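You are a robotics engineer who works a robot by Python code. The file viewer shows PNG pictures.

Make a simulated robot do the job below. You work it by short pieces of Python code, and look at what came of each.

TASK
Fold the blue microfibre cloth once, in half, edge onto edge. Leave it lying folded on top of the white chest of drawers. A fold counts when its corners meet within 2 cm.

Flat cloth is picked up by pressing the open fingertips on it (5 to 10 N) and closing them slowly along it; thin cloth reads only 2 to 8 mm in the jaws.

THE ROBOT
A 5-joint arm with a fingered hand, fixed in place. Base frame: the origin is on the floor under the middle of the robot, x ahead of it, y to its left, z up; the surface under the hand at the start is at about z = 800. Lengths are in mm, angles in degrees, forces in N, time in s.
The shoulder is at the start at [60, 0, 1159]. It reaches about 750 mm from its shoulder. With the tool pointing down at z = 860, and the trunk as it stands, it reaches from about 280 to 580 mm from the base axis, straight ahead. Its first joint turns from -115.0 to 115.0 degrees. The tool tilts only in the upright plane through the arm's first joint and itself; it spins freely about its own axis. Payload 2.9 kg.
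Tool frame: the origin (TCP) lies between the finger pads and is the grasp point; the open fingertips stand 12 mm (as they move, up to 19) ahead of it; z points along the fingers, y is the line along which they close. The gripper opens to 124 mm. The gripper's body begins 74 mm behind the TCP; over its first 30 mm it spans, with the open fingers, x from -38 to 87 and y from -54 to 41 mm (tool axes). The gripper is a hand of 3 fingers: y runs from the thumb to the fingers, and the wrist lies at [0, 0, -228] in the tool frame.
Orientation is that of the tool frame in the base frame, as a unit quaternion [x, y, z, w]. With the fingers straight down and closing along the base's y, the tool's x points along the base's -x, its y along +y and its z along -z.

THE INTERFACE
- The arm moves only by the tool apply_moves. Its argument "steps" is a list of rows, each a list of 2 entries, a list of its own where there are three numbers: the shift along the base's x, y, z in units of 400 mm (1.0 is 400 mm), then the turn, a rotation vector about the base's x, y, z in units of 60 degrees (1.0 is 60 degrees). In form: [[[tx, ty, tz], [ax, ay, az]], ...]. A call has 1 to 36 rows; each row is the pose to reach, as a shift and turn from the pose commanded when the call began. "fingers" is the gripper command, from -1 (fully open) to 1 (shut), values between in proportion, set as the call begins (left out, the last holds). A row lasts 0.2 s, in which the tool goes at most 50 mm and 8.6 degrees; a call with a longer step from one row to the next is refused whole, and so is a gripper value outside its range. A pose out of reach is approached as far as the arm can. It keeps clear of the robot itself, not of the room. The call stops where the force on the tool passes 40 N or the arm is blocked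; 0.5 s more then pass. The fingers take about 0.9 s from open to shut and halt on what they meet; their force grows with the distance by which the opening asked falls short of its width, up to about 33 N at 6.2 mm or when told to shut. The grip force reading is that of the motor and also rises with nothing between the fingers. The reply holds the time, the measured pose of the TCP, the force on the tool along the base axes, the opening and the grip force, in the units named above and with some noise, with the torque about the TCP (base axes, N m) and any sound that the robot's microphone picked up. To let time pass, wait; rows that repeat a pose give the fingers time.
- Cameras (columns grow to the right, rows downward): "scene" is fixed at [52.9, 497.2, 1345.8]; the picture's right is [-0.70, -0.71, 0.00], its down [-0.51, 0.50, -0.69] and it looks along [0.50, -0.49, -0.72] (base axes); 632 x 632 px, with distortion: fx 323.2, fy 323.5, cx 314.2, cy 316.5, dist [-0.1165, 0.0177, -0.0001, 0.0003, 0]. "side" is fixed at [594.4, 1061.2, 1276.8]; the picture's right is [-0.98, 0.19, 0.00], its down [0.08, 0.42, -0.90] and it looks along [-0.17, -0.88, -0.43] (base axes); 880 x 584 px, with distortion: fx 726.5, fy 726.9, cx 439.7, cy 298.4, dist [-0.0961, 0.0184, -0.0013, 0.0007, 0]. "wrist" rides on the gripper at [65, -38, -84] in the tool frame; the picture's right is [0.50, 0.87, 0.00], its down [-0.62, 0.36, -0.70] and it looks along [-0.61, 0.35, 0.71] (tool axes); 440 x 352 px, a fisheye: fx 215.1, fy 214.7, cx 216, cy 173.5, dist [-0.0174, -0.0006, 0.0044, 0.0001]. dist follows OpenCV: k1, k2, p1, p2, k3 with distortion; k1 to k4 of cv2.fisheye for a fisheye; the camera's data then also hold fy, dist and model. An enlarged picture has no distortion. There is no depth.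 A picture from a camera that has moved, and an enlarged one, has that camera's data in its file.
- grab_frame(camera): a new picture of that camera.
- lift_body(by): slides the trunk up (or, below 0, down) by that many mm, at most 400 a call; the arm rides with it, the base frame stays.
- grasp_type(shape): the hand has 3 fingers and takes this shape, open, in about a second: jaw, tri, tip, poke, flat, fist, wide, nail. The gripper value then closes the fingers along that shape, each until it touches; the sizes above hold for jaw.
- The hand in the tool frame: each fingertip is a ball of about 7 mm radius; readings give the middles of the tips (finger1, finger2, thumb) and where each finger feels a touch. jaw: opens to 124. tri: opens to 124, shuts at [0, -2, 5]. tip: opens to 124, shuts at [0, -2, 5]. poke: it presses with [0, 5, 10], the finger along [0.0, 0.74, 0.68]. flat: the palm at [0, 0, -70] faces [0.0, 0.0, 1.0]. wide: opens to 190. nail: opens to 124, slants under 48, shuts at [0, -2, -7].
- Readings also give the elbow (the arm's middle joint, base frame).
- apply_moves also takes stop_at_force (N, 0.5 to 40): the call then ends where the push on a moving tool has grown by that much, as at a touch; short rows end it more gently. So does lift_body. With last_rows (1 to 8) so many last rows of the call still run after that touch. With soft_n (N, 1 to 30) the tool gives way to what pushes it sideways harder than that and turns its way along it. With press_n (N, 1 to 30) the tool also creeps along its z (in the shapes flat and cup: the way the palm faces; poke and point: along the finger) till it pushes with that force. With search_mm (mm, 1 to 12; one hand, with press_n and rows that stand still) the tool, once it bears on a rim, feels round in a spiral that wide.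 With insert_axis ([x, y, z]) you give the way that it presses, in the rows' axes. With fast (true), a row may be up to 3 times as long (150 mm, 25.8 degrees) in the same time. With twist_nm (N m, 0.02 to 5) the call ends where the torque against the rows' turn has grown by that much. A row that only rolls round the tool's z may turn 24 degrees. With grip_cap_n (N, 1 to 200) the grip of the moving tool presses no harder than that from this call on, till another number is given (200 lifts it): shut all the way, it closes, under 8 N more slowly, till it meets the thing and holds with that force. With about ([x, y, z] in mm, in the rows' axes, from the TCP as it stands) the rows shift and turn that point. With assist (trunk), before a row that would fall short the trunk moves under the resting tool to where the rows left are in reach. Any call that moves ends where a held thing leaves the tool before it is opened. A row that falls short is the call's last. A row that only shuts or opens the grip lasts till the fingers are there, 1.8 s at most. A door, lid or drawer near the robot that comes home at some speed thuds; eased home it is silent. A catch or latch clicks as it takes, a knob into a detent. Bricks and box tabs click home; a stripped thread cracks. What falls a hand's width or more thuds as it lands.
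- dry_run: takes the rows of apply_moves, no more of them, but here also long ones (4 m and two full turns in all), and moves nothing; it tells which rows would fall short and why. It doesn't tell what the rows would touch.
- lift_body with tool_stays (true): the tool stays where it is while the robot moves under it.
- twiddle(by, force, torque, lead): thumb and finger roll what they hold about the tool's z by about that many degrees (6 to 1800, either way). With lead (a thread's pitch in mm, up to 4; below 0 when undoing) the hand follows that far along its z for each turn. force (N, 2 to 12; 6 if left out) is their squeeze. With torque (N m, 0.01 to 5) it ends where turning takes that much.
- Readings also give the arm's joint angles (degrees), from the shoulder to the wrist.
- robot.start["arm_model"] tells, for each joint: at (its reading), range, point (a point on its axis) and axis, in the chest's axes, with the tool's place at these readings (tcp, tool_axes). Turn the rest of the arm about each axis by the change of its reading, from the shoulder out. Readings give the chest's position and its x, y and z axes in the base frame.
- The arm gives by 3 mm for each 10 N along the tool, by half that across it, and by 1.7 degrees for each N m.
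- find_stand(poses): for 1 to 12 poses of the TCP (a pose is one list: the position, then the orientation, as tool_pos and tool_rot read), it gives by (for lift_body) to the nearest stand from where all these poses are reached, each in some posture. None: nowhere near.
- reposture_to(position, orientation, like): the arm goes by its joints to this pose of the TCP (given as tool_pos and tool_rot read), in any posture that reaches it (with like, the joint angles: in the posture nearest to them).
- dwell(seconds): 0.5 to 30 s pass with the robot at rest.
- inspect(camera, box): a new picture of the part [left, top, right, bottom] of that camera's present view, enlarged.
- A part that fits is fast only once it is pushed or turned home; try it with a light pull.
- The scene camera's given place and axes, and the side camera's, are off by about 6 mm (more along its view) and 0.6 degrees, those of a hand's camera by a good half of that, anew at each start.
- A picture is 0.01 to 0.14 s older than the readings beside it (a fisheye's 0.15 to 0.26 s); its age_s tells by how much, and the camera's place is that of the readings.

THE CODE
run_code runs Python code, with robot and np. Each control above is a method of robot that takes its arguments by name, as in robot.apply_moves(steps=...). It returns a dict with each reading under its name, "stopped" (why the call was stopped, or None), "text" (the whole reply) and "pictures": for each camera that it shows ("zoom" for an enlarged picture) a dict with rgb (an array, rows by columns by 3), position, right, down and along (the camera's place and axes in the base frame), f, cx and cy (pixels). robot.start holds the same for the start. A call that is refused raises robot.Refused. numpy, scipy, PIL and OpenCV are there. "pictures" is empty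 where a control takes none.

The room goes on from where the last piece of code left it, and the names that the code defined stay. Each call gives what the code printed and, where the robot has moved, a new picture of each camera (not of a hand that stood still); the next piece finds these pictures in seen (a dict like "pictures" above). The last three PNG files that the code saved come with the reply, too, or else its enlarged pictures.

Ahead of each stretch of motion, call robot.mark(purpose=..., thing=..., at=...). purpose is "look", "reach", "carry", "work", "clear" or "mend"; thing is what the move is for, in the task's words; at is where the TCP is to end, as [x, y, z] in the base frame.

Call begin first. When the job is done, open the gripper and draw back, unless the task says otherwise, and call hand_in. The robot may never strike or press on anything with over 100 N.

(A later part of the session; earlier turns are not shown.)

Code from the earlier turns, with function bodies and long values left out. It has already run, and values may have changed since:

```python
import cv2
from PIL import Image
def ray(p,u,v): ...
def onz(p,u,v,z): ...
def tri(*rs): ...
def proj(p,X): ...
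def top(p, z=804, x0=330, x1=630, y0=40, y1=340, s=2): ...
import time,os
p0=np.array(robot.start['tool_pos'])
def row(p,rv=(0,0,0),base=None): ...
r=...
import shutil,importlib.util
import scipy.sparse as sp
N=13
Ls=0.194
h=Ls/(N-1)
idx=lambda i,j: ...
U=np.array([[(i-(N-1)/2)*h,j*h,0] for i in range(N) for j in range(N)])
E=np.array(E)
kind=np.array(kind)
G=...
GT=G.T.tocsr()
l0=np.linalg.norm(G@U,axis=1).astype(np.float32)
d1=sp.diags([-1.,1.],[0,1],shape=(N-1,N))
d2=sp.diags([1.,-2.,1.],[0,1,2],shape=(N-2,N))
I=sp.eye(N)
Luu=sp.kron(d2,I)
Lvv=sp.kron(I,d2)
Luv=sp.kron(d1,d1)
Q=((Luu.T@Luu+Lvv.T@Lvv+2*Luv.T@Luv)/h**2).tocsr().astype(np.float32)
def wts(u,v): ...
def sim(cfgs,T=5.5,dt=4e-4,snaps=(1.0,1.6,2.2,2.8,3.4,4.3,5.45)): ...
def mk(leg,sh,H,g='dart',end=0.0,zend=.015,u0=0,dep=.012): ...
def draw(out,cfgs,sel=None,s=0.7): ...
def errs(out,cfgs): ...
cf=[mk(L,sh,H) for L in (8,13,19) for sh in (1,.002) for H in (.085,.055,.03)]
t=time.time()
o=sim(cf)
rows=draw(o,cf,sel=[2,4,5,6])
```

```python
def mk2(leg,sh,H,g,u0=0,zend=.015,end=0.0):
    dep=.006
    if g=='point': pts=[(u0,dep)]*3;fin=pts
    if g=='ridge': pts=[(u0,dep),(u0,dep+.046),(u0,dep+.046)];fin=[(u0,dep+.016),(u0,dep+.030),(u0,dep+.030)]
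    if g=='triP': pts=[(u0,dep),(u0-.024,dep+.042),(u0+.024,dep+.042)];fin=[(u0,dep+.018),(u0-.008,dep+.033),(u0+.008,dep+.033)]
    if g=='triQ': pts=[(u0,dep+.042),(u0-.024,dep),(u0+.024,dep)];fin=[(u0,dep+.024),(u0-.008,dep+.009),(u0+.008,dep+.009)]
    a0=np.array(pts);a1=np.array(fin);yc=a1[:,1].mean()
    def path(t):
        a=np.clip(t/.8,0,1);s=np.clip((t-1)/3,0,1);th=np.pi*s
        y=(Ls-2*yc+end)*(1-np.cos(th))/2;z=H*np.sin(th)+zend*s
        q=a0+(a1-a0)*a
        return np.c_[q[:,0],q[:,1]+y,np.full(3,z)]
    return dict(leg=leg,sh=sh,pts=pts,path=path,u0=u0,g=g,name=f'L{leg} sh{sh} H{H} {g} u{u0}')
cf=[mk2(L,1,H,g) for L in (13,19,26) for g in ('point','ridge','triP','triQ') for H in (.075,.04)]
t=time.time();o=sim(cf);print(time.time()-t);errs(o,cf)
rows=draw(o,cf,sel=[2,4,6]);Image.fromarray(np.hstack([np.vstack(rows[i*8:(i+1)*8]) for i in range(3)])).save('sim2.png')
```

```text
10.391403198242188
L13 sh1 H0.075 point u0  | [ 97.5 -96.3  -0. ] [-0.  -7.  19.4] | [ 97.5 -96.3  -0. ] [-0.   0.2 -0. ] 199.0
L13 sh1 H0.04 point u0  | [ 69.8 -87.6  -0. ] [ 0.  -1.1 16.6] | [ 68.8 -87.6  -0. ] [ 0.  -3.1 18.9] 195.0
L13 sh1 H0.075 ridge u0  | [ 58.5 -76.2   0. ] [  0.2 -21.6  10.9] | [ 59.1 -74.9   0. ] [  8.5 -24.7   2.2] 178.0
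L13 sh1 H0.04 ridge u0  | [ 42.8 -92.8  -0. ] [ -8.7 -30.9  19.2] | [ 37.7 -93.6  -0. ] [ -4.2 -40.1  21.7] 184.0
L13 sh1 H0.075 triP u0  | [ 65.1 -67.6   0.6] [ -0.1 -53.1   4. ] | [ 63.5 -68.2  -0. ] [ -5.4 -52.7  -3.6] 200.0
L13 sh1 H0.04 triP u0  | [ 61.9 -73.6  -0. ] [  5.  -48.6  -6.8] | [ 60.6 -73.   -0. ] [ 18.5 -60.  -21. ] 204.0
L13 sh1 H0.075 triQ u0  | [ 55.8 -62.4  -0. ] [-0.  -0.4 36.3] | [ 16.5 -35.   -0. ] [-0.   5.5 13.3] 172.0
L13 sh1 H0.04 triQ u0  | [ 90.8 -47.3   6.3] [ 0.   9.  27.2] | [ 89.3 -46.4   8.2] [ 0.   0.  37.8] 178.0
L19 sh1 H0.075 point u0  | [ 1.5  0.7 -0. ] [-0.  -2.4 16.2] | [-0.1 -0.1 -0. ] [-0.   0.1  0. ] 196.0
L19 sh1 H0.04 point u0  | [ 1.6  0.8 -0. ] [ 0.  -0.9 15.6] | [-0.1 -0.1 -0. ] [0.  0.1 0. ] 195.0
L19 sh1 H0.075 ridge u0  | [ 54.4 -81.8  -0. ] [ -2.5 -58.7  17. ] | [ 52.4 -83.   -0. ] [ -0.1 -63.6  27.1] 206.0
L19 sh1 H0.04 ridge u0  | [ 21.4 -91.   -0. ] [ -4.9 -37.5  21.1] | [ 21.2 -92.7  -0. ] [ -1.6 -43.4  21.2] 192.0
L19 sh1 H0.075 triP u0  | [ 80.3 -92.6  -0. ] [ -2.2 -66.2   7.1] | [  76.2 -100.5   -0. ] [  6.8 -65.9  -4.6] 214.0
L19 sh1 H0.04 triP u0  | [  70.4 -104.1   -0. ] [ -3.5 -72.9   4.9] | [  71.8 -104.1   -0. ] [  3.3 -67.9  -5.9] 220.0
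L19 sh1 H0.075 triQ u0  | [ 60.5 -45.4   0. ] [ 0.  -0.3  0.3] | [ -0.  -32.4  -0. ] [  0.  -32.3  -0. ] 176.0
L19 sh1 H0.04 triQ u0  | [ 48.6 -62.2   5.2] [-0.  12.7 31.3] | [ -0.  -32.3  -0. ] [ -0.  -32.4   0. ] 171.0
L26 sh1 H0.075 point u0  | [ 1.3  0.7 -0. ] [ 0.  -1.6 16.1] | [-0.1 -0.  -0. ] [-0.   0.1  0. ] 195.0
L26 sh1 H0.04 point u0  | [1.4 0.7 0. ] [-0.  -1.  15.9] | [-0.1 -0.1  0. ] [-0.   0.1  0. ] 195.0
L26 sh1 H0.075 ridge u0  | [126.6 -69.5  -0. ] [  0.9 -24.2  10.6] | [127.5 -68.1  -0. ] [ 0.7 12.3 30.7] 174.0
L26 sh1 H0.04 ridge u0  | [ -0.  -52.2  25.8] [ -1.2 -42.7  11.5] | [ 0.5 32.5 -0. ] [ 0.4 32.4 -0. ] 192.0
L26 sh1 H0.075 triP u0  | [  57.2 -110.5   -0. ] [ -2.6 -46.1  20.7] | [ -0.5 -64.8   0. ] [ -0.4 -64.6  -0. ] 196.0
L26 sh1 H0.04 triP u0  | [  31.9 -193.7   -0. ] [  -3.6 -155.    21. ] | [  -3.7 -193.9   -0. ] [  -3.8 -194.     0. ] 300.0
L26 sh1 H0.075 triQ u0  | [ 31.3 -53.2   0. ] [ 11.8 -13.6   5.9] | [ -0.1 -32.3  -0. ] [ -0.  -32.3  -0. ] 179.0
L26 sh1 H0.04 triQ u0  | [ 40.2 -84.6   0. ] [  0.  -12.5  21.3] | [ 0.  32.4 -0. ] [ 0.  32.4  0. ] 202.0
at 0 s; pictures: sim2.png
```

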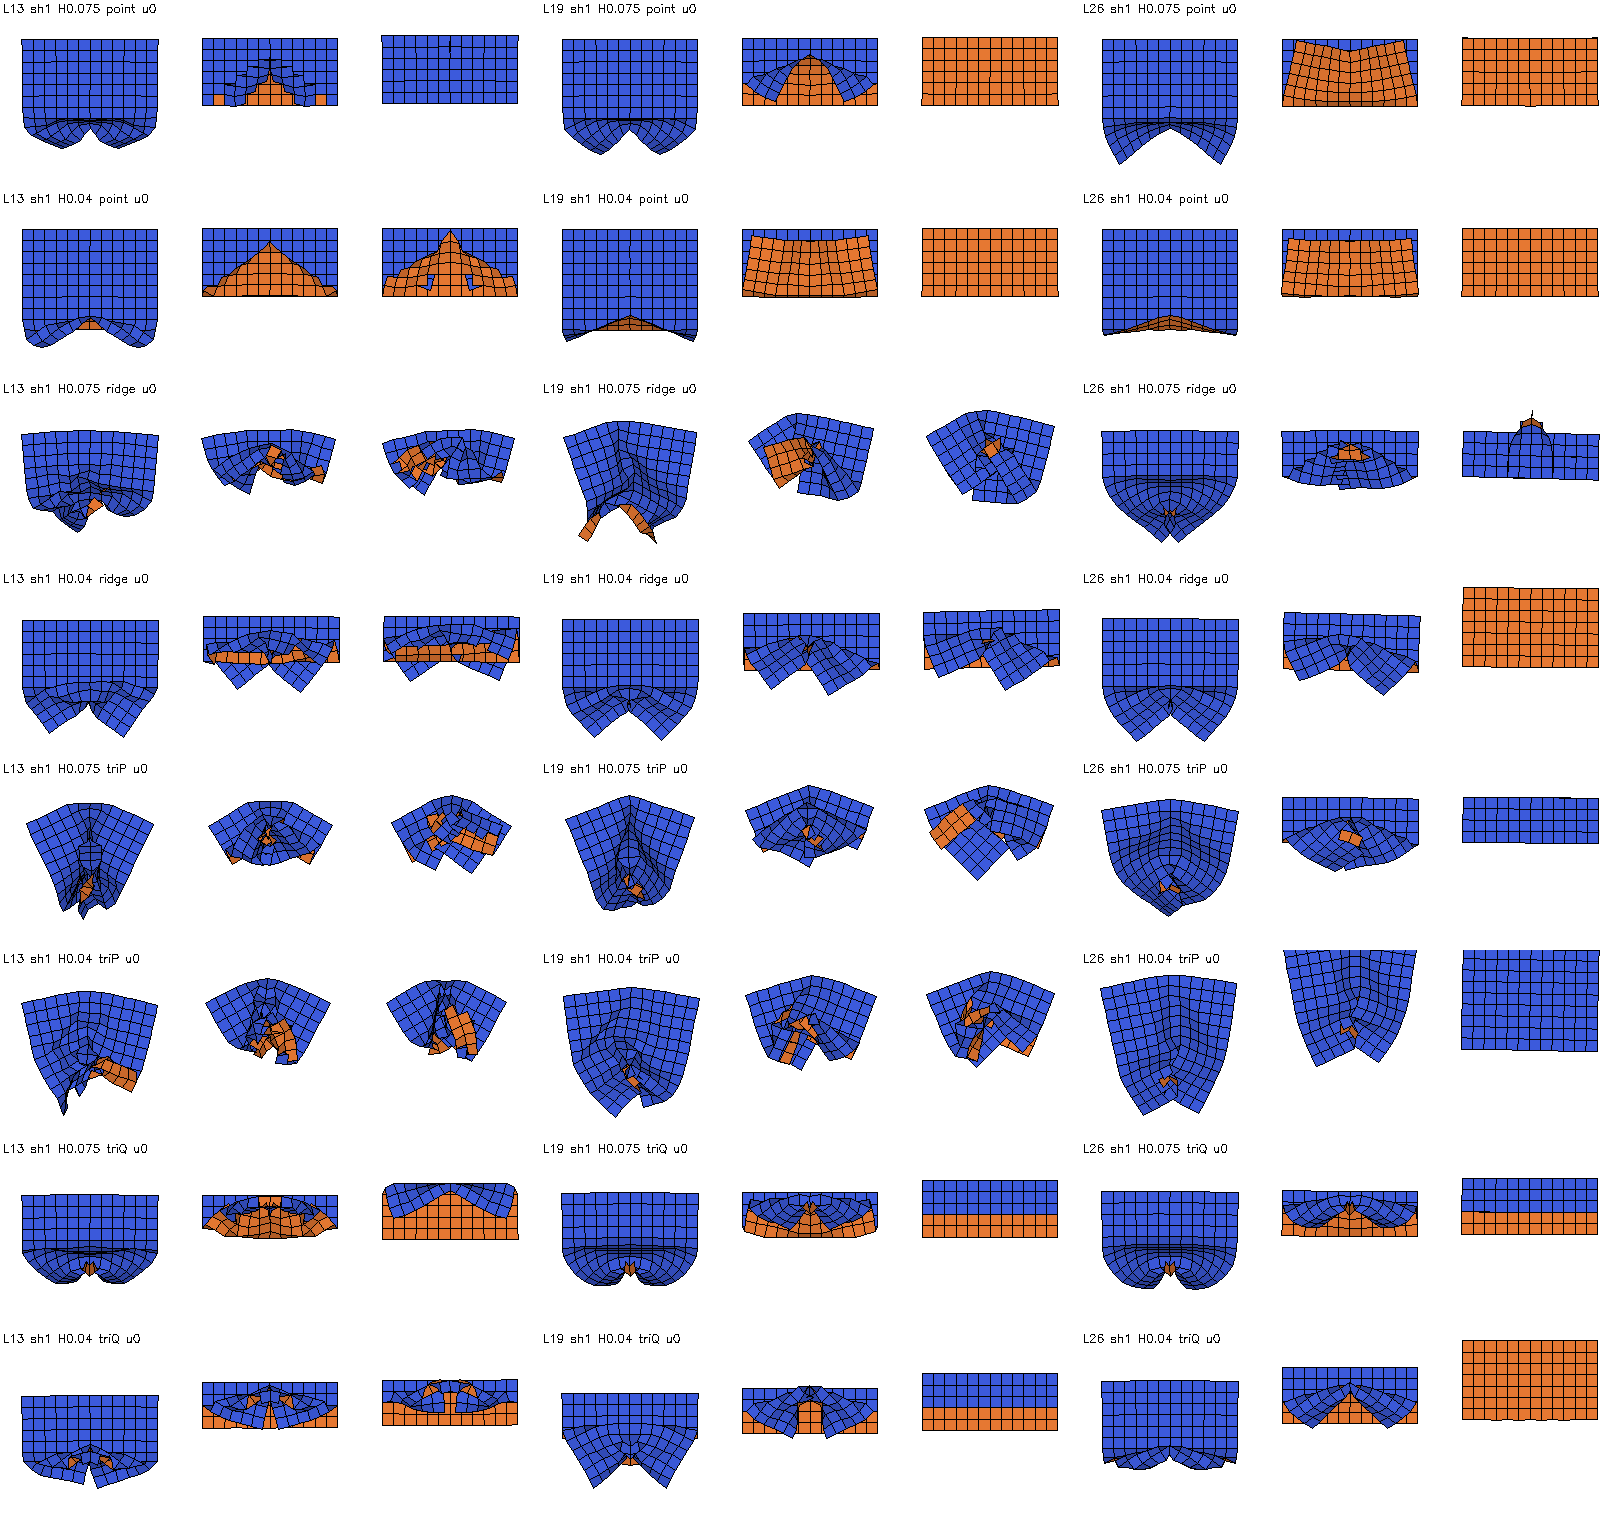

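View /workdir/runs/start0/sim2.png

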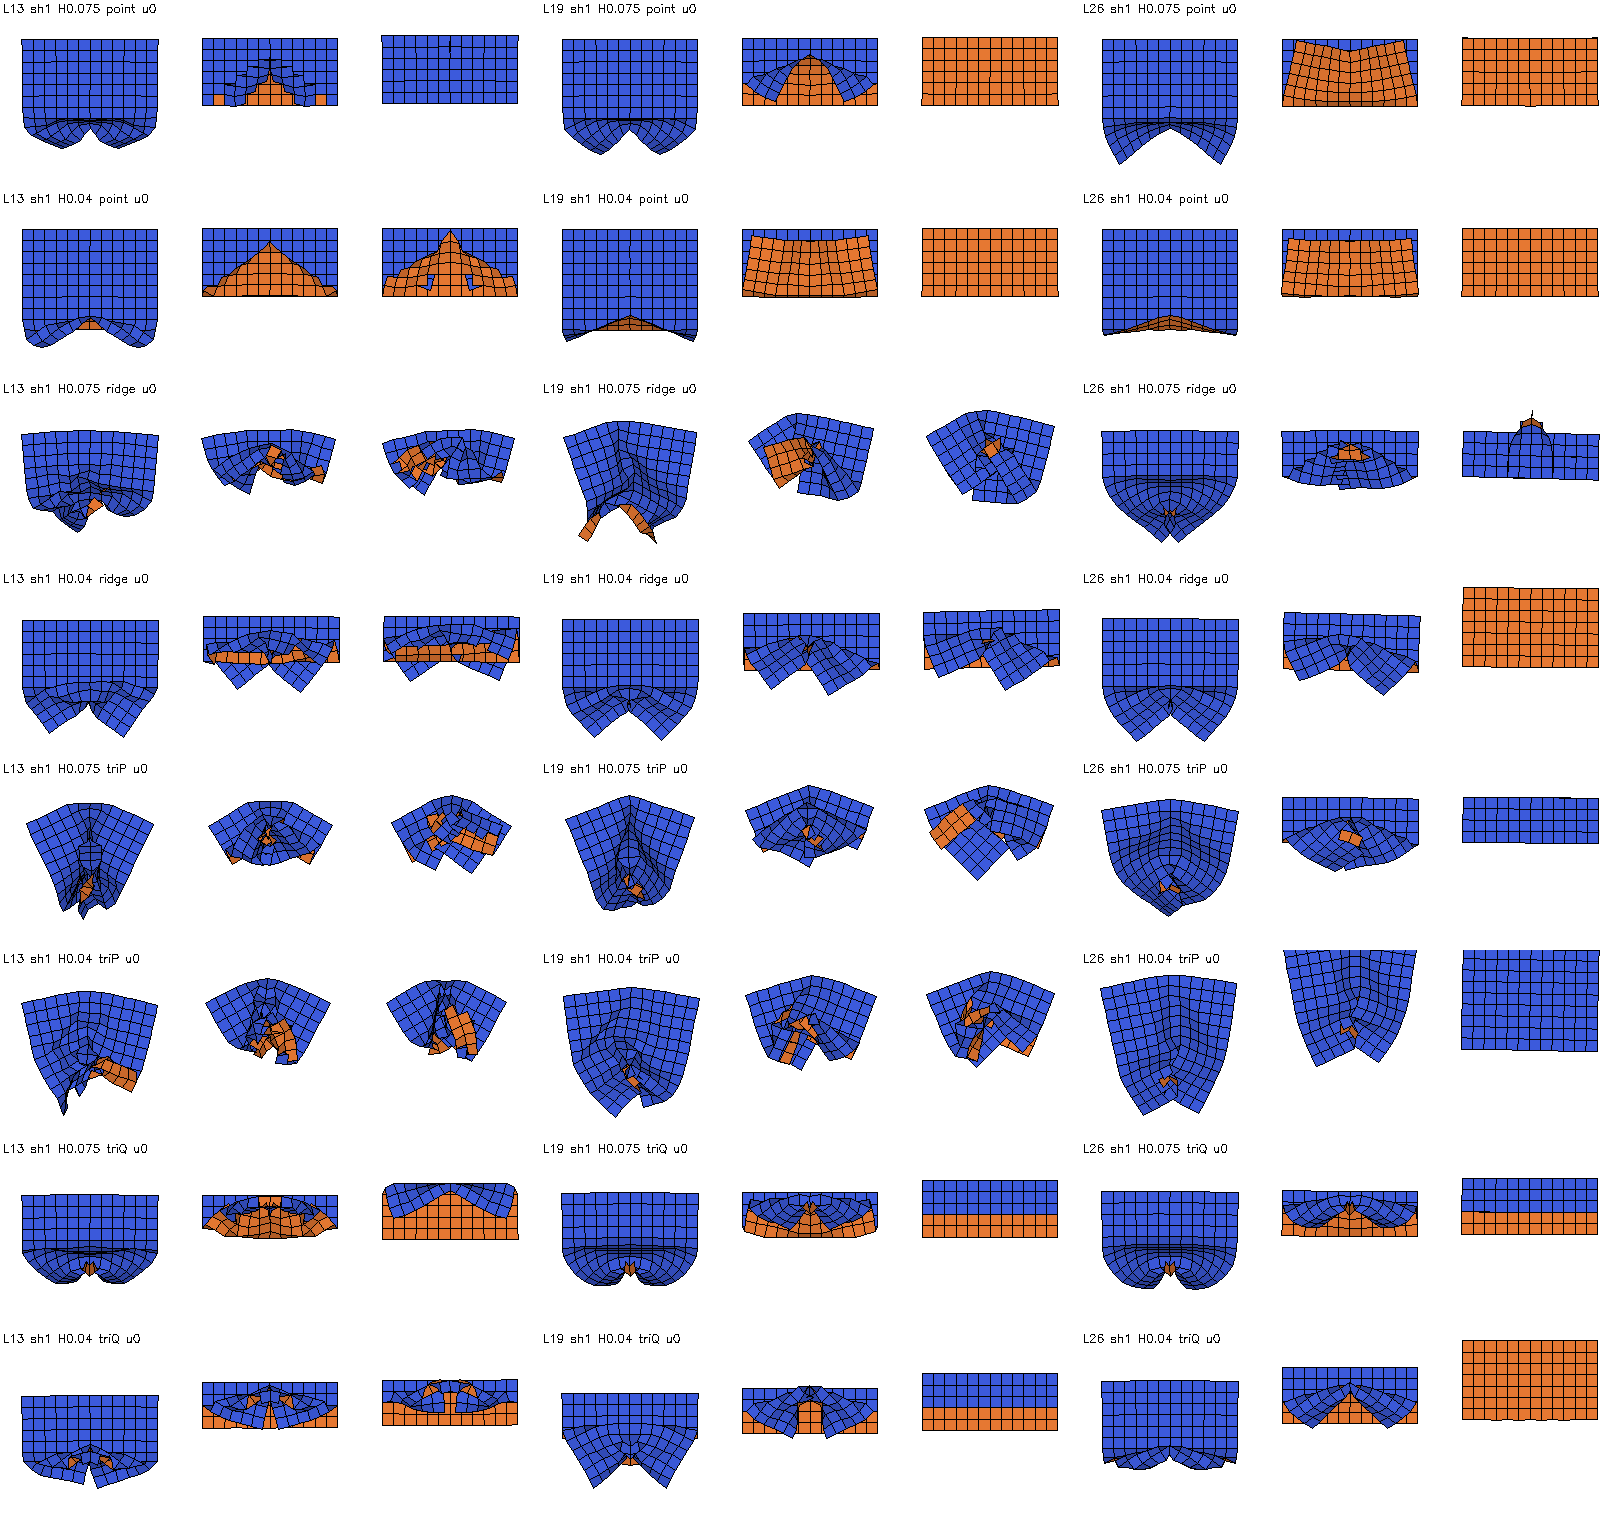

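```python
def mk3(leg,sh,H,g,zend=.015):
    c=-Ls/2
    if g=='cpoint': pts=[(c+.006,.006)]*2;fin=pts
    if g=='cdiag': pts=[(c+.005,.036),(c+.036,.005)];fin=[(c+.015,.026),(c+.026,.015)]
    if g=='clead': pts=[(c+.005,.008),(c+.05,.008)];fin=[(c+.02,.008),(c+.035,.008)]
    if g=='cside': pts=[(c+.008,.005),(c+.008,.05)];fin=[(c+.008,.02),(c+.008,.035)]
    a0=np.array(pts);a1=np.array(fin);yc=a1[:,1].mean()
    def path(t):
        a=np.clip(t/.8,0,1);s=np.clip((t-1)/3,0,1);th=np.pi*s
        y=(Ls-2*yc)*(1-np.cos(th))/2;z=H*np.sin(th)+zend*s
        q=a0+(a1-a0)*a
        return np.c_[q[:,0],q[:,1]+y,np.full(2,z)]
    return dict(leg=leg,sh=sh,pts=pts,path=path,u0=c+.02,g=g,name=f'L{leg} sh{sh} H{H} {g}')
cf=[mk3(L,1,H,g) for L in (9,15,22) for g in ('cpoint','cdiag','clead','cside') for H in (.08,.04)]
t=time.time();o=sim(cf);print(time.time()-t)
rows=draw(o,cf,sel=[2,4,5,6]);Image.fromarray(np.hstack([np.vstack(rows[i*8:(i+1)*8]) for i in range(3)])).save('sim3.png')
```

```text
13.308204650878906
at 0 s; pictures: none, as the robot has not moved
```

View /workdir/runs/start0/sim3.png

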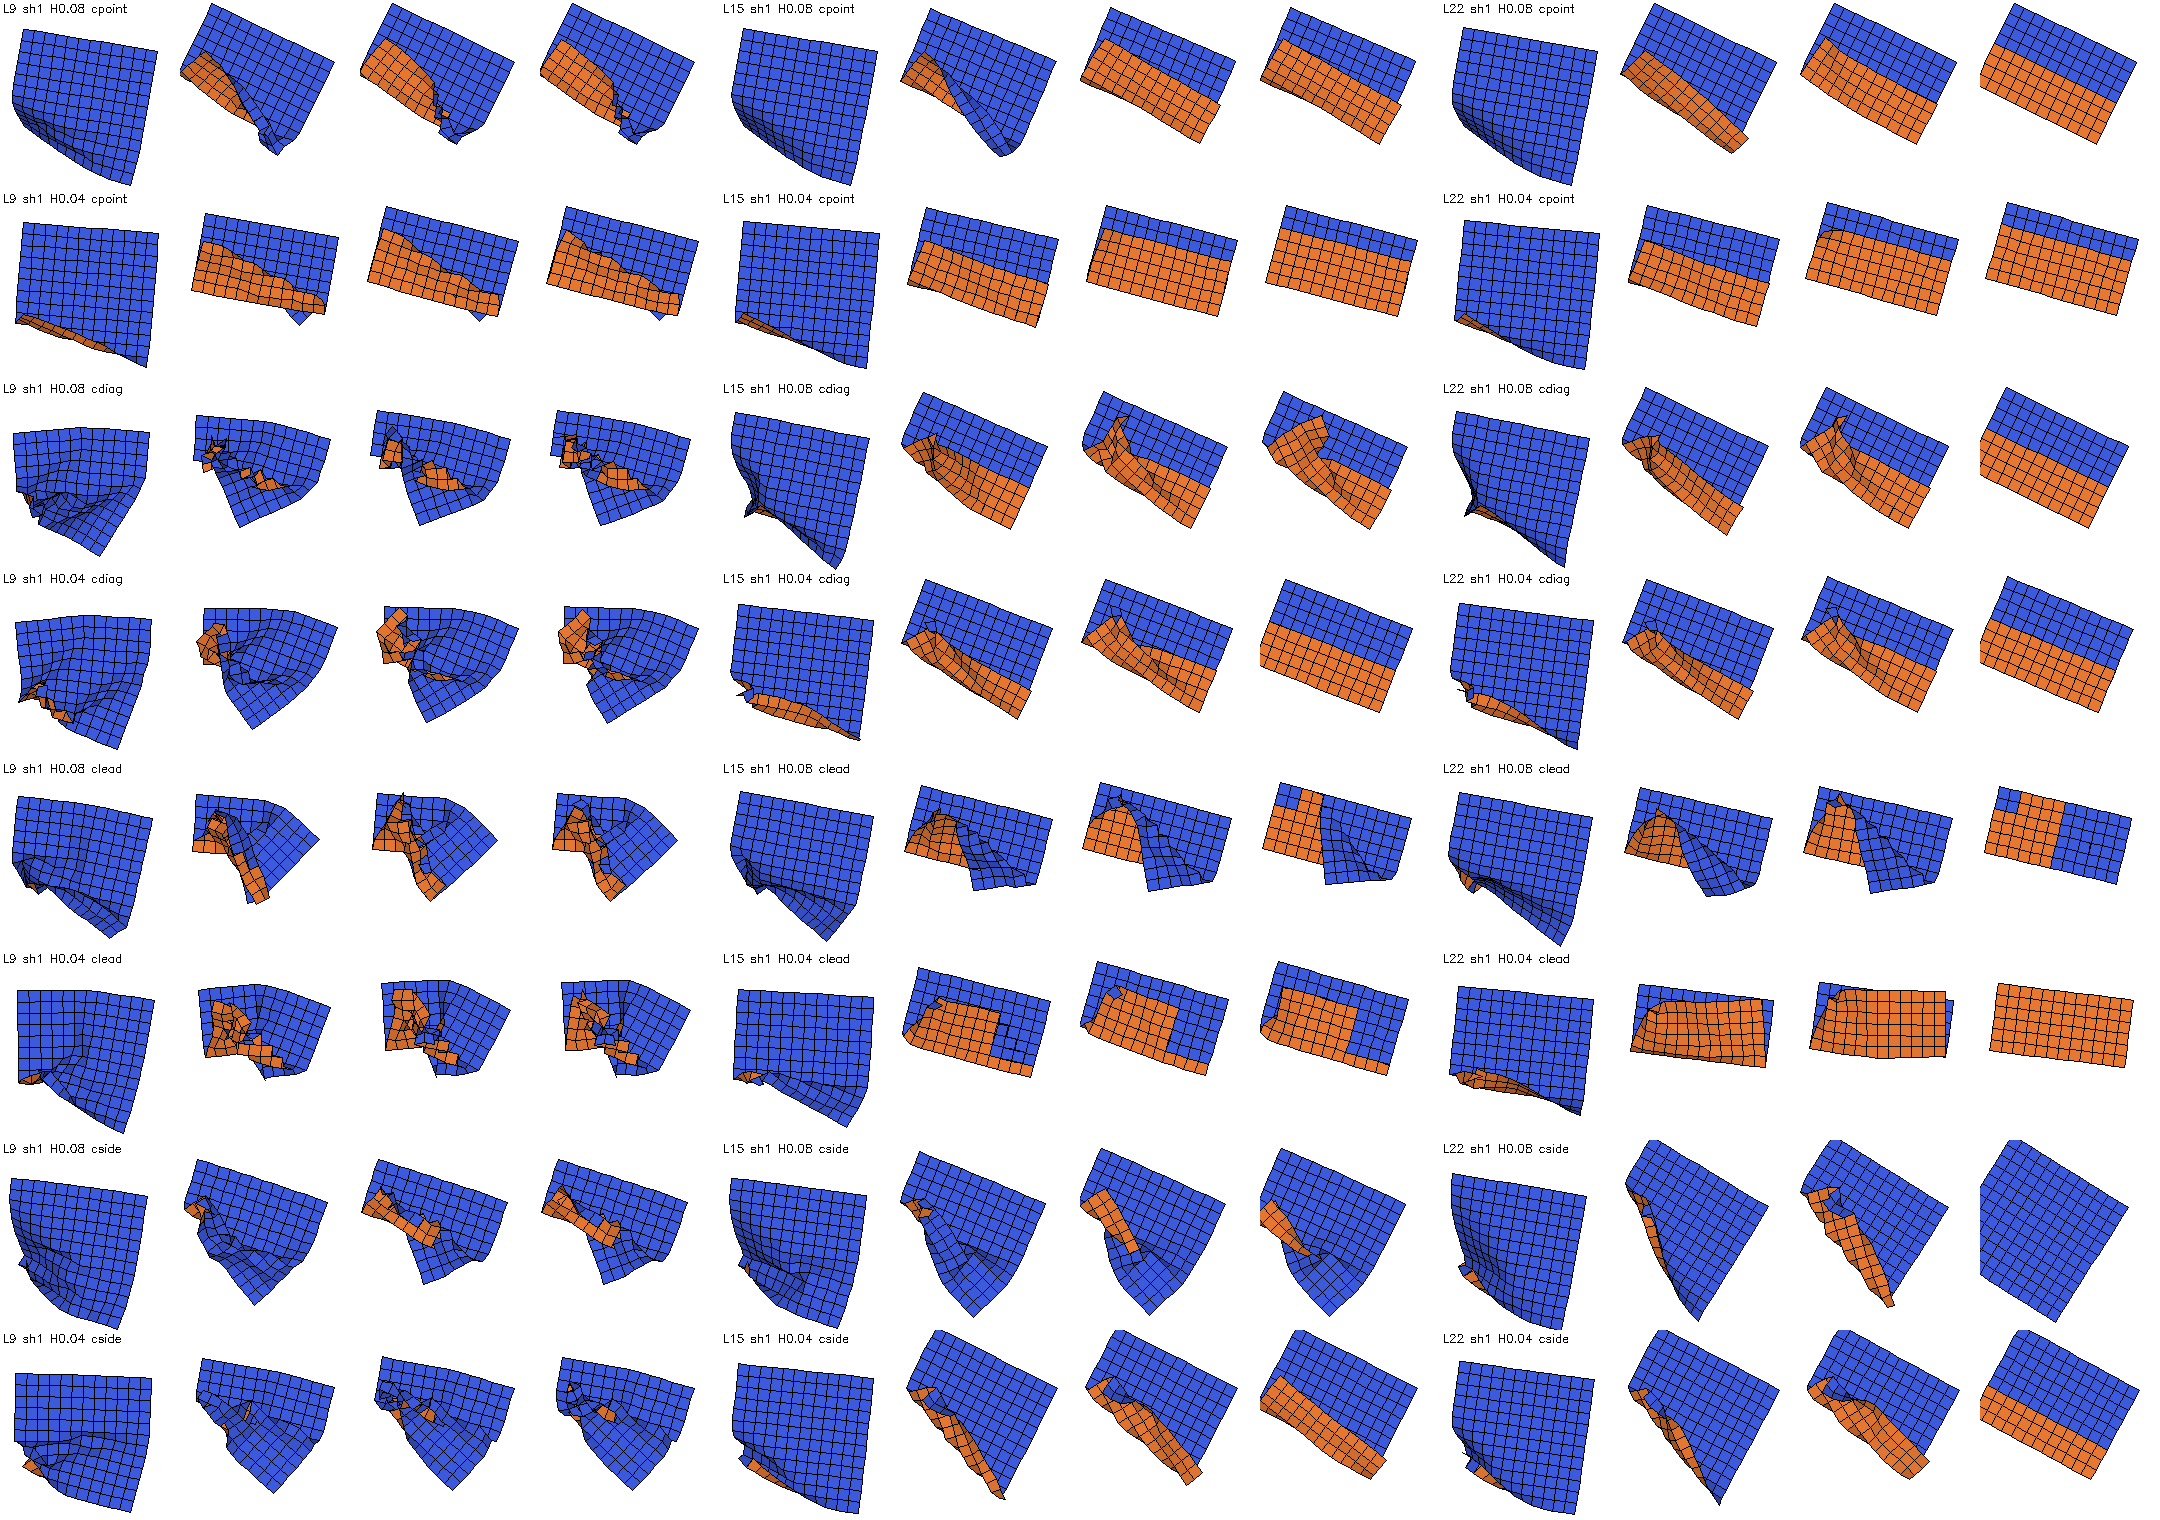

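```python
def mk4(leg,sh,H,g,tilt,zend=.018):
    # material points -> places in the pinch (x, s, z) about the pinch centre
    if g=='Q':   # two fingers on the edge, thumb inside
        pts=[(0,.038),(-.02,.003),(.02,.003),(0,.016)];yc=.015
        fin=[(0,.011,-.009),(-.009,-.005,-.009),(.009,-.005,-.009),(0,0,.008)];ylen=.02
    if g=='R':   # short ridge: fingers outside the edge, thumb inside
        pts=[(0,.036),(-.008,0),(.008,0),(0,.016)];yc=.012
        fin=[(0,.008,-.009),(-.008,-.004,-.009),(.008,-.004,-.009),(0,0,.006)];ylen=.016
    if g=='E':   # single layer, edge up
        pts=[(0,.016),(-.008,0),(.008,0),(0,0)];yc=.006
        fin=[(0,.0,-.009),(-.008,0,.007),(.008,0,.007),(0,0,.007)];ylen=.007
    if g=='D':   # dart, thumb in front
        pts=[(0,.016),(-.02,.012),(.02,.012),(0,0.0)];yc=.012
        fin=[(0,.008,.002),(-.008,.002,-.009),(.008,.002,-.009),(0,0,.014)];ylen=.012
    a0=np.c_[np.array(pts),np.zeros(4)];f=np.array(fin)
    def path(t):
        a=np.clip(t/.8,0,1);s=np.clip((t-1)/3,0,1);th=np.pi*s
        y=yc+(Ls-ylen-yc)*(1-np.cos(th))/2;z=.009+H*np.sin(th)+(zend-.009)*s
        ph=np.radians(tilt)*min(1,s*1.6);c,sn=np.cos(ph),np.sin(ph)
        q=np.c_[f[:,0],y+f[:,1]*c+f[:,2]*sn,z-f[:,1]*sn+f[:,2]*c]
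        q=a0*(1-a)+q*a;q[:,2]+=np.sin(np.pi*a)*np.maximum(f[:,2],0)*.5
        return q
    return dict(leg=leg,sh=sh,pts=pts,path=path,u0=0.5,g=g,name=f'L{leg} H{H} {g} tilt{tilt}')
cf=[mk4(L,1,.055,g,tl) for L in (11,16,22) for g in 'QRED' for tl in (0,60)]
t=time.time();o=sim(cf);print(time.time()-t);errs(o,cf)
rows=draw(o,cf,sel=[2,4,5,6]);Image.fromarray(np.hstack([np.vstack(rows[i*8:(i+1)*8]) for i in range(3)])).save('sim4.png')
from scipy.spatial.transform import Rotation as Rot
R0=Rot.from_quat([0,1,0,0])
def ori(p,tilt,yaw):
    # tool tilted outward by tilt in the arm's plane, after a turn of yaw about the vertical
    d=np.array([p[0]-59.7,p[1]-0.3]);
    az=np.arctan2(d[1],d[0]);ax=np.array([np.sin(az),-np.cos(az),0])
    return Rot.from_rotvec(ax*np.radians(tilt))*Rot.from_euler('z',yaw,degrees=True)*R0
for p,tl in (([555,194,812],0),([555,194,812],2),([555,194,812],4),([555,194,812],7),([385,186,825],45),([385,186,825],60)):
    for yaw in (92.5,-87.5):
        print(p,tl,yaw,robot.find_stand(poses=[list(p)+list(ori(p,tl,yaw).as_quat())])['text'])
```

```text
11.145175218582153
L11 H0.055 Q tilt0  | [ 58. -67.   0.] [  0.6 -51.5  18.6] | [ 58.5 -67.6   0. ] [  0.3 -40.6   3.7] 210.0
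L11 H0.055 Q tilt60  | [ 69.1 -93.3   0. ] [  0.5 -43.3  26.6] | [ 73.8 -95.1   0. ] [  1.9 -42.1  -6.9] 213.0
L11 H0.055 R tilt0  | [ 20.5 -46.5  -0. ] [ 0.  -7.2  9.1] | [ 12.4 -46.3  -0. ] [  0.  -11.6   4. ] 180.0
L11 H0.055 R tilt60  | [ 64.9 -32.6  -0. ] [  0.  -10.7  18. ] | [ 64.5 -32.5  -0. ] [-0.   0.1  0. ] 179.0
L11 H0.055 E tilt0  | [ 64.8 -37.6   0. ] [ 0.  -0.2 25.4] | [ 64.7 -41.    0. ] [ 0.  23.6  0. ] 187.0
L11 H0.055 E tilt60  | [ 71.7 -47.8   0. ] [ 0.   7.3 21.6] | [ 64.8 -50.    0. ] [-0.  14.4 -0. ] 186.0
L11 H0.055 D tilt0  | [ 94.6 -81.7   0. ] [  0.9 -60.   21.2] | [ 96.7 -83.7   0. ] [ -0.  -77.4  -1.5] 241.0
L11 H0.055 D tilt60  | [  81.9 -102.3    0. ] [  0.3 -38.5  20. ] | [  82.  -100.6    0. ] [  0.1 -32.2   7.2] 231.0
L16 H0.055 Q tilt0  | [ 25.  -53.3   0. ] [  0.  -26.6  20.9] | [  0.2 -50.3   0. ] [  0.  -50.6   0. ] 185.0
L16 H0.055 Q tilt60  | [ 24.6 -52.5   0. ] [ -0.  -10.6  34.1] | [ -0.  -32.3  -0. ] [ -0.  -32.3   0. ] 180.0
L16 H0.055 R tilt0  | [  3.  -19.1   0. ] [ 0.  -4.4  8.5] | [  0.  -17.1   0. ] [ -0.  -17.3   0. ] 180.0
L16 H0.055 R tilt60  | [2.1 0.7 0. ] [ -0.  -10.9  18.1] | [-0.2 -0.   0. ] [ 0.  0. -0.] 179.0
L16 H0.055 E tilt0  | [ 65.  -64.1  -0. ] [  0.  -16.3  25. ] | [ 64.7 -64.6  -0. ] [-0. -0.  0.] 203.0
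L16 H0.055 E tilt60  | [ 64.8 -46.9  -0. ] [ 0.   6.7 21.6] | [ 64.6 -46.4  -0. ] [-0.  18.2  0. ] 186.0
L16 H0.055 D tilt0  | [ 44.6 -19.   -0. ] [ -5.4 -61.8  25.6] | [ 44.4 -11.1  -0. ] [  5.6 -38.7  25.9] 244.0
L16 H0.055 D tilt60  | [  82.  -100.5    0. ] [  1.2 -38.7  24.5] | [  79.  -103.3    0. ] [  0.4 -37.4  14.7] 232.0
L22 H0.055 Q tilt0  | [ 23.2 -51.1   0. ] [  0.  -25.3  21. ] | [ -0.  -46.6   0. ] [  0.  -46.4   0. ] 183.0
L22 H0.055 Q tilt60  | [ 22.7 -55.8  20.1] [ -0.  -11.2  34.1] | [ 0.  32.3  0. ] [ 0.  32.3  0. ] 181.0
L22 H0.055 R tilt0  | [  2.7 -19.3   0. ] [-0.  -5.1  8.5] | [ -0.2 -18.9   0. ] [ -0.  -18.8   0. ] 181.0
L22 H0.055 R tilt60  | [ 0.7 -6.  32.8] [  0.  -10.8  16. ] | [ 0.1 32.4 -0. ] [ 0.  32.4  0. ] 179.0
L22 H0.055 E tilt0  | [ 2.5 22.8 20.7] [-0.  -0.9 25.4] | [-0.1 32.3  0. ] [ 0.  32.4  0. ] 187.0
L22 H0.055 E tilt60  | [ 2.4 15.   0. ] [-0.   6.8 21.7] | [ 0.  13.4  0. ] [ 0.  13.4  0. ] 186.0
L22 H0.055 D tilt0  | [ 48.7 -74.5   4.2] [   0.9 -121.1   31.4] | [ 54.5 -68.8   3.1] [  -1.3 -125.9   28.2] 302.0
L22 H0.055 D tilt60  | [ 14.7 -29.1   0. ] [  0.3 -23.   22.4] | [ 10.1 -30.8   0. ] [  8.7 -27.   -2.2] 219.0
[555, 194, 812] 0 92.5 by: None
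[555, 194, 812] 0 -87.5 by: None
[555, 194, 812] 2 92.5 by: None
[555, 194, 812] 2 -87.5 by: None
[555, 194, 812] 4 92.5 by: None
[555, 194, 812] 4 -87.5 by: None
[555, 194, 812] 7 92.5 by: None
[555, 194, 812] 7 -87.5 by: None
[385, 186, 825] 45 92.5 by: 0.0
[385, 186, 825] 45 -87.5 by: 0.0
[385, 186, 825] 60 92.5 by: 0.0
[385, 186, 825] 60 -87.5 by: 0.0
at 0 s; pictures: scene, wrist, side
```

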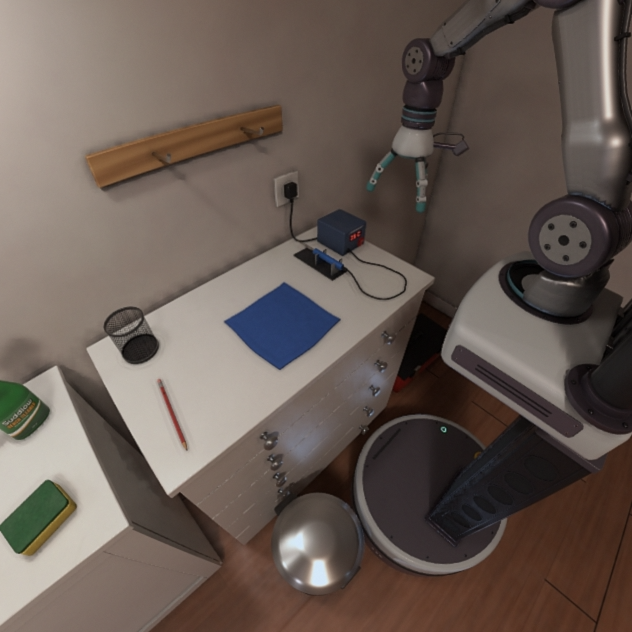

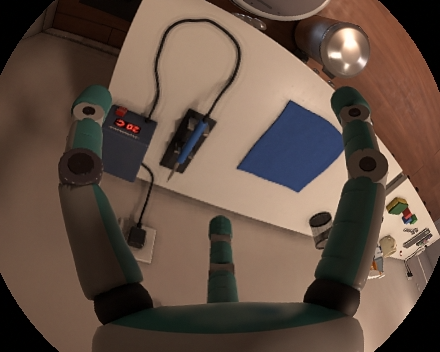

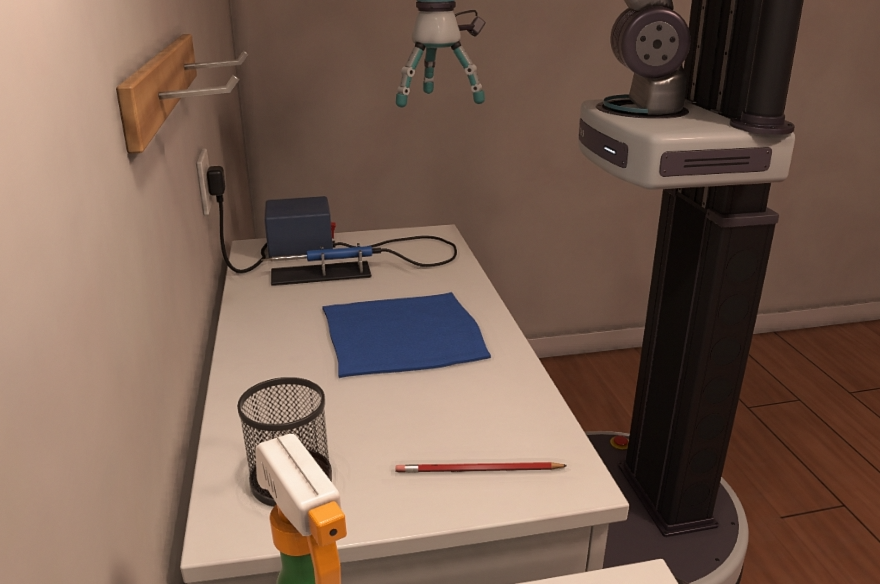

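View /workdir/runs/start0/sim4.png

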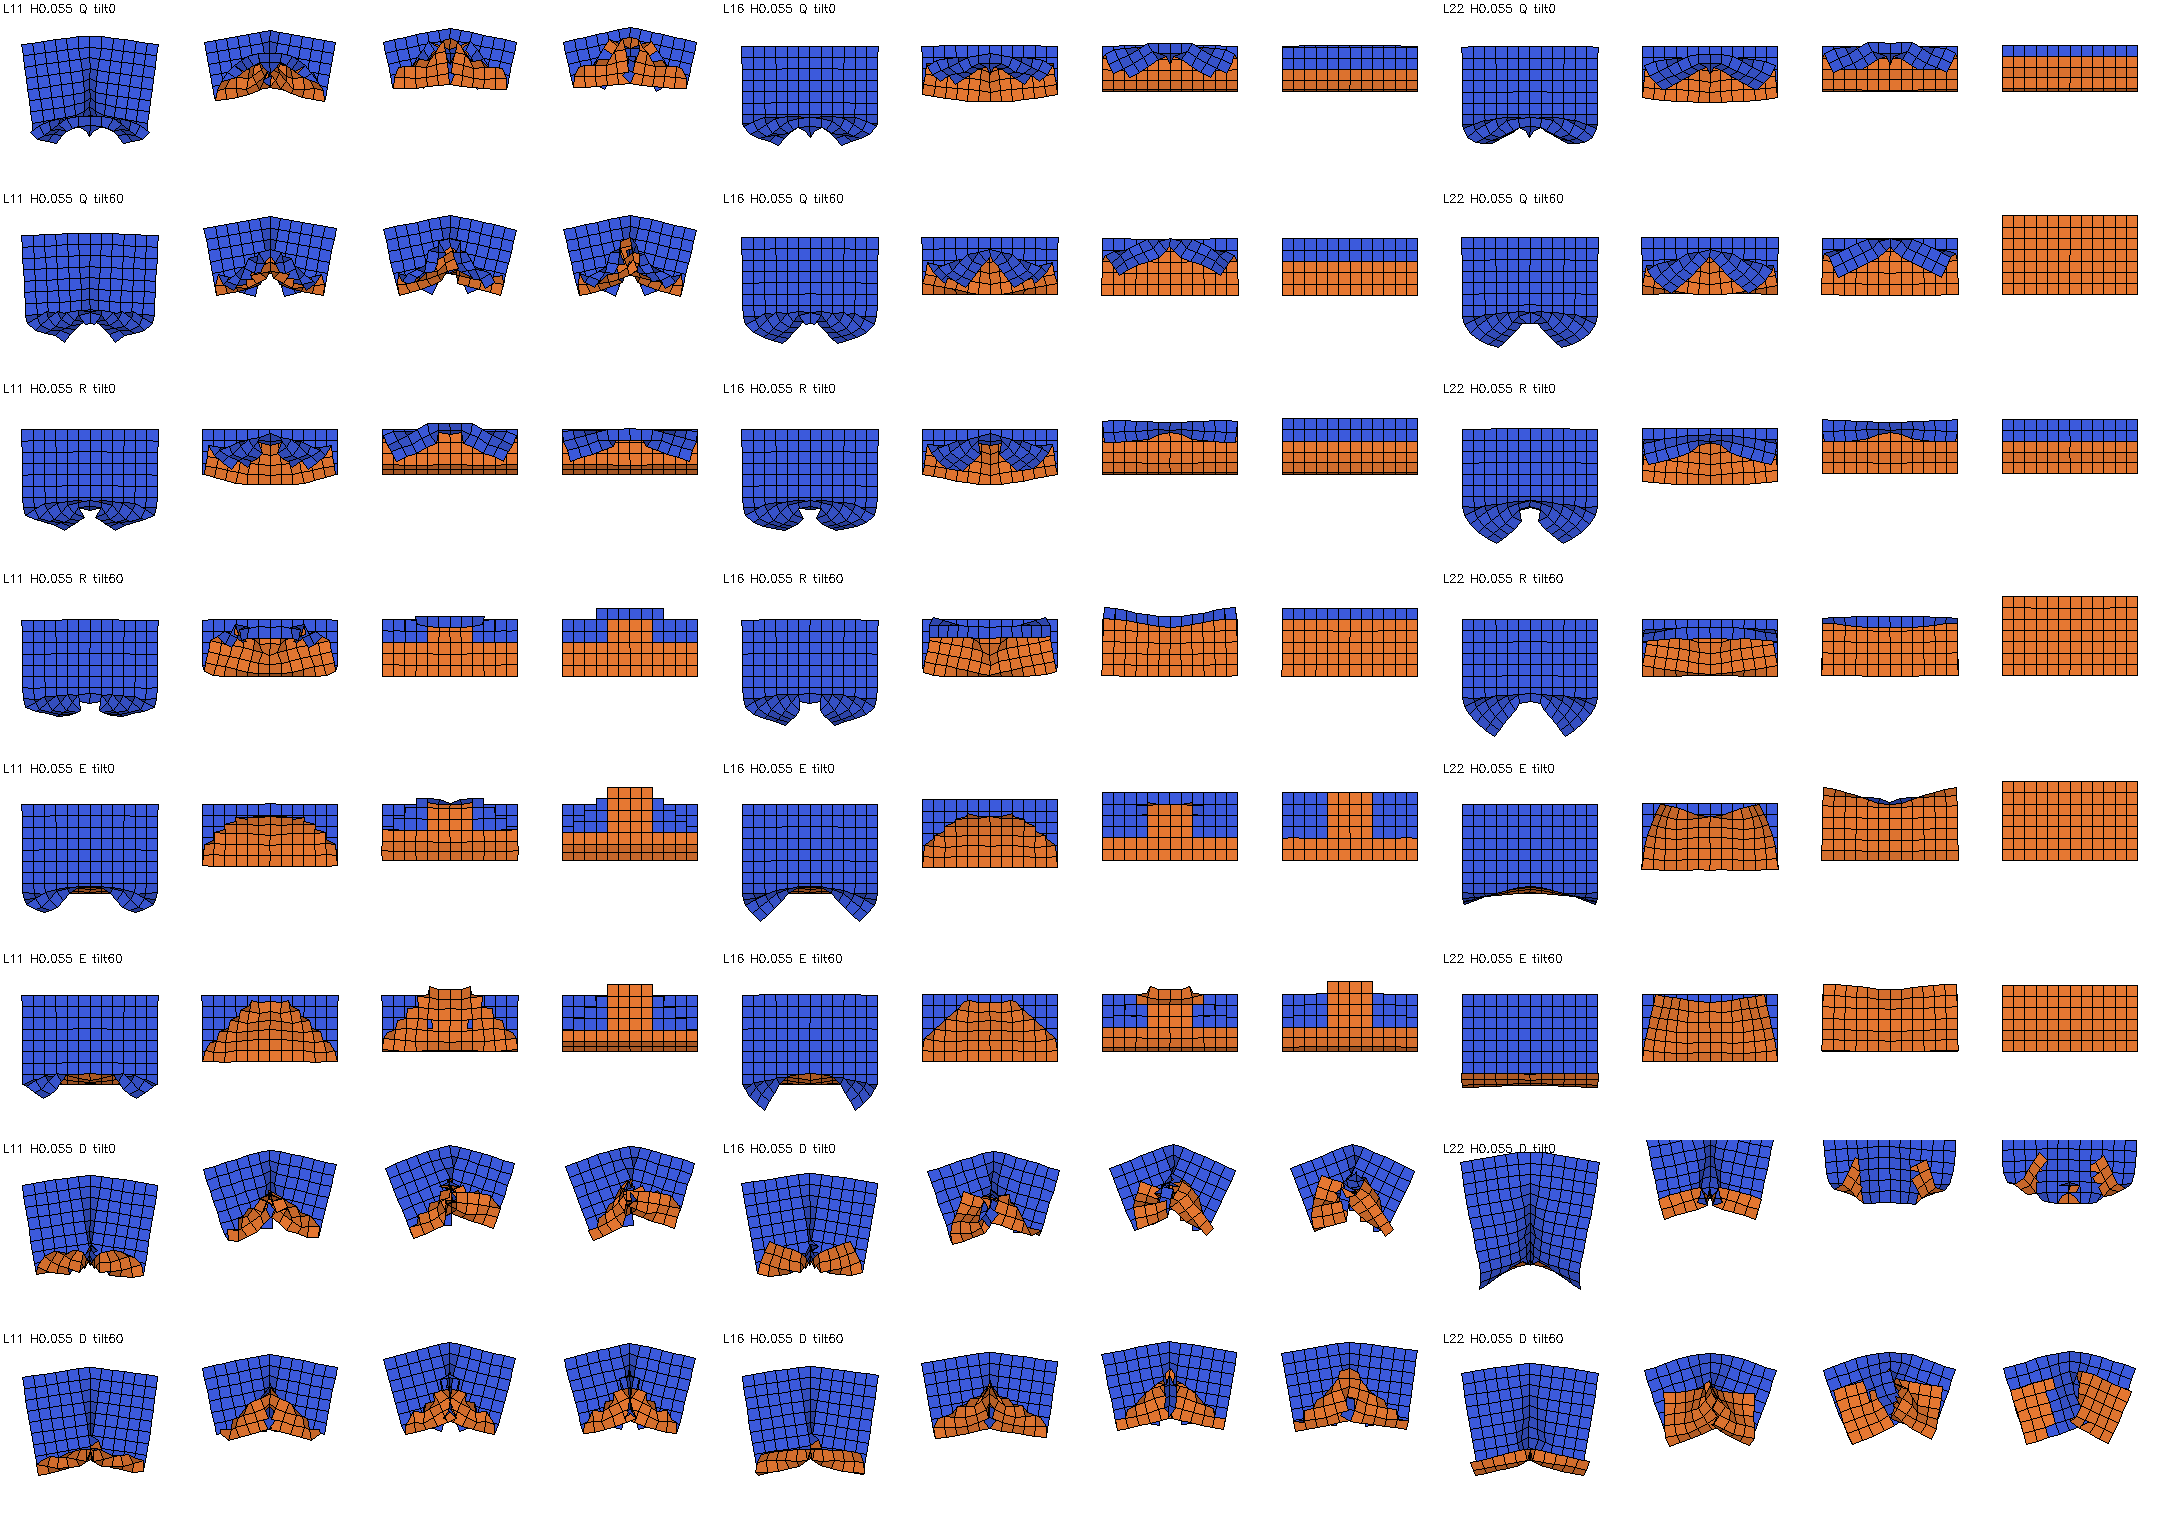

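```python
def mask(p):
    a=cv2.GaussianBlur(p['rgb'].astype(np.float32),(0,0),0.8);return a[...,2]-a[...,0]
def outline(p,z=804,thr=12):
    m=mask(p);big=cv2.resize(m,None,fx=4,fy=4,interpolation=cv2.INTER_CUBIC)
    cs,_=cv2.findContours((big>thr).astype(np.uint8),cv2.RETR_EXTERNAL,cv2.CHAIN_APPROX_NONE)
    c=max(cs,key=cv2.contourArea)[:,0].astype(float);c=(c+.5)/4-.5
    return np.array([onz(p,u,v,z) for u,v in c[::3]])
zs=robot.inspect(camera='scene',box=[220,262,346,388])['pictures']['zoom']
O=outline(zs)
im=np.full((800,1200,3),255,np.uint8)
for k,(sel,a,b) in enumerate([((O[:,1]>275)&(O[:,0]>374)&(O[:,0]<559),0,1),((O[:,1]<104)&(O[:,0]>382)&(O[:,0]<566),0,1),((O[:,0]<381)&(O[:,1]>97)&(O[:,1]<280),1,0),((O[:,0]>555)&(O[:,1]>103)&(O[:,1]<287),1,0)]):
    P=O[sel];u=P[:,a]-P[:,a].min();v=P[:,b]-np.polyval(np.polyfit(P[:,a],P[:,b],1),P[:,a])
    for x,y in zip(u,v):cv2.circle(im,(int(30+x*6),int(100+200*k-y*18)),1,(0,0,200),-1)
    print(k,P[:,a].min())
for x in range(0,200,20):cv2.line(im,(30+x*6,0),(30+x*6,800),(200,200,200),1)
Image.fromarray(im).save('edges.png')
```

```text
0 374.0670135676823
1 382.0879643743386
2 97.25234541390154
3 103.44049936969185
at 0 s; pictures: edges.png
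```

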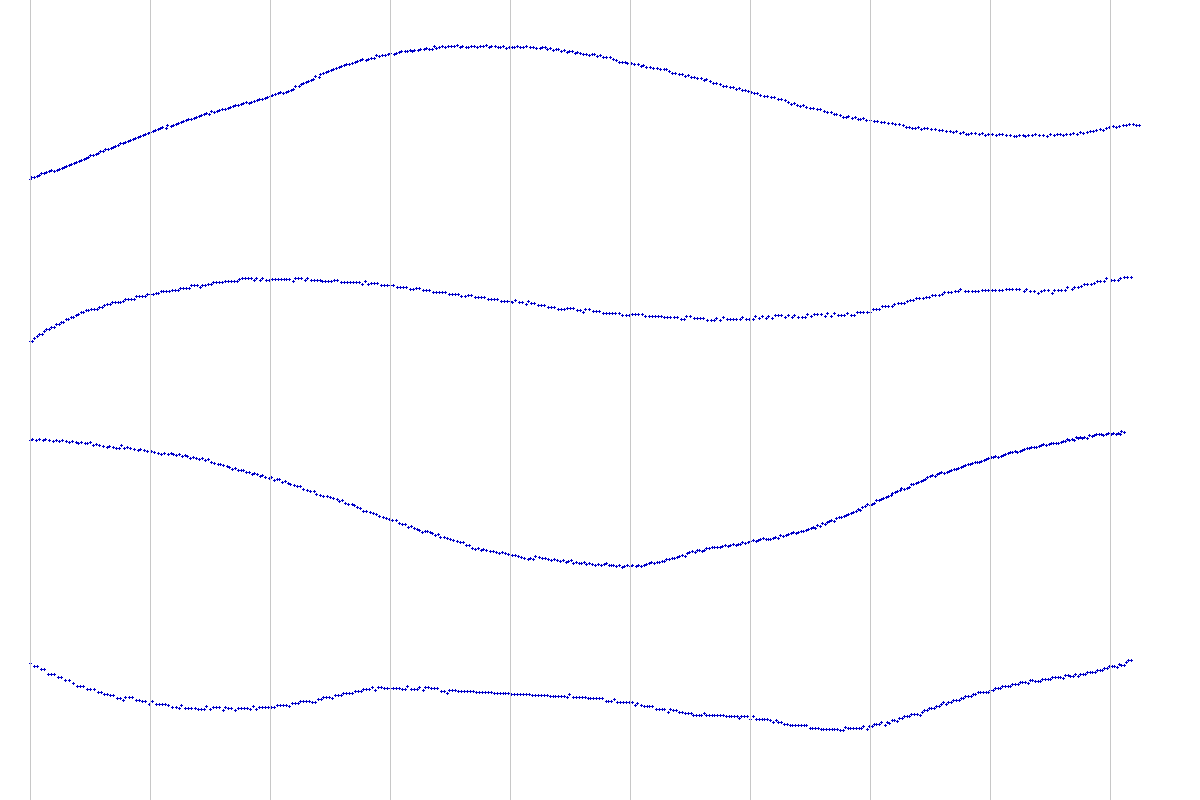

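```python
cmd=p0.copy()
def show(r):
    print({k:r[k] for k in ('stopped','time_s','tool_pos','tool_rot','contact_force','moment','grip_width','grip_force','fingertips') if k in r})
def go(pts,rvs=None,**kw):
    global cmd
    rvs=rvs if rvs is not None else [(0,0,0)]*len(pts)
    r=robot.apply_moves(steps=[row(p,rv,cmd) for p,rv in zip(pts,rvs)],**kw)
    cmd=np.array(pts[-1],float) if not r['stopped'] else np.array(r['tool_pos'])
    show(r);return r
def bez(P,n):
    from math import comb
    s=np.arange(1,n+1)/n;s=0.5*s+0.5*(1-np.cos(np.pi*s))/2;P=np.array(P,float);m=len(P)-1
    return np.array([sum(comb(m,i)*t**i*(1-t)**(m-i)*P[i] for i in range(m+1)) for t in s]),s
fv=lambda w:1-2*w/124
tgt=np.array([468.5,283,836])
pts,s=bez([cmd,[420,90,1010],[468.5,283,930],tgt],14)
print(np.linalg.norm(np.diff(np.vstack([cmd,pts]),axis=0),axis=1))
robot.mark(purpose='reach',thing='blue microfibre cloth, middle of its left edge',at=[468.5,283,815])
r=go(pts,[(0,0,2.4*t) for t in s],fingers=fv(42))
print(r['text'])
```

```text
[22.5 29.5 36.  41.4 45.2 46.7 45.8 42.6 37.5 31.5 25.5 20.  15.6 11.8]
{'stopped': None, 'time_s': 3.9, 'tool_pos': [467.6, 281.8, 837.3], 'tool_rot': [-0.022, 1.0, -0.001, 0.0], 'contact_force': [-0.2, 0.5, 0.0], 'moment': [-0.01, -0.01, 0.01], 'grip_width': 41.7, 'grip_force': 0.1, 'fingertips': [[24.4, 14.1, 4.6], [-24.5, 13.5, 4.6], [-0.1, -27.9, 5.7]]}
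time_s: 3.9
tool_pos: [467.6, 281.8, 837.3]
tool_rot: [-0.022, 1.0, -0.001, 0.0]
contact_force: [-0.2, 0.5, 0.0]
moment: [-0.01, -0.01, 0.01]
grip_width: 41.7
grip_force: 0.1
shape: jaw
fingertips: [[24.4, 14.1, 4.6], [-24.5, 13.5, 4.6], [-0.1, -27.9, 5.7]]
joint angles: [-34.5, 80.0, 0.0, 47.5, 0.0, 52.5, -58.0]
elbow: [302.7, 169.2, 1178.5]
joints allow a turn about the tool's z of: [230.0, -110.0]
trunk travel left (down, up): [-700.0, 290.0]
chest position: [1.4, 3.0, 1158.8]
chest axes: [[1.0, 0.0, -0.001], [0.0, 1.0, -0.0024], [0.001, 0.0024, 1.0]]
at 4 s; pictures: scene, wrist, side
```

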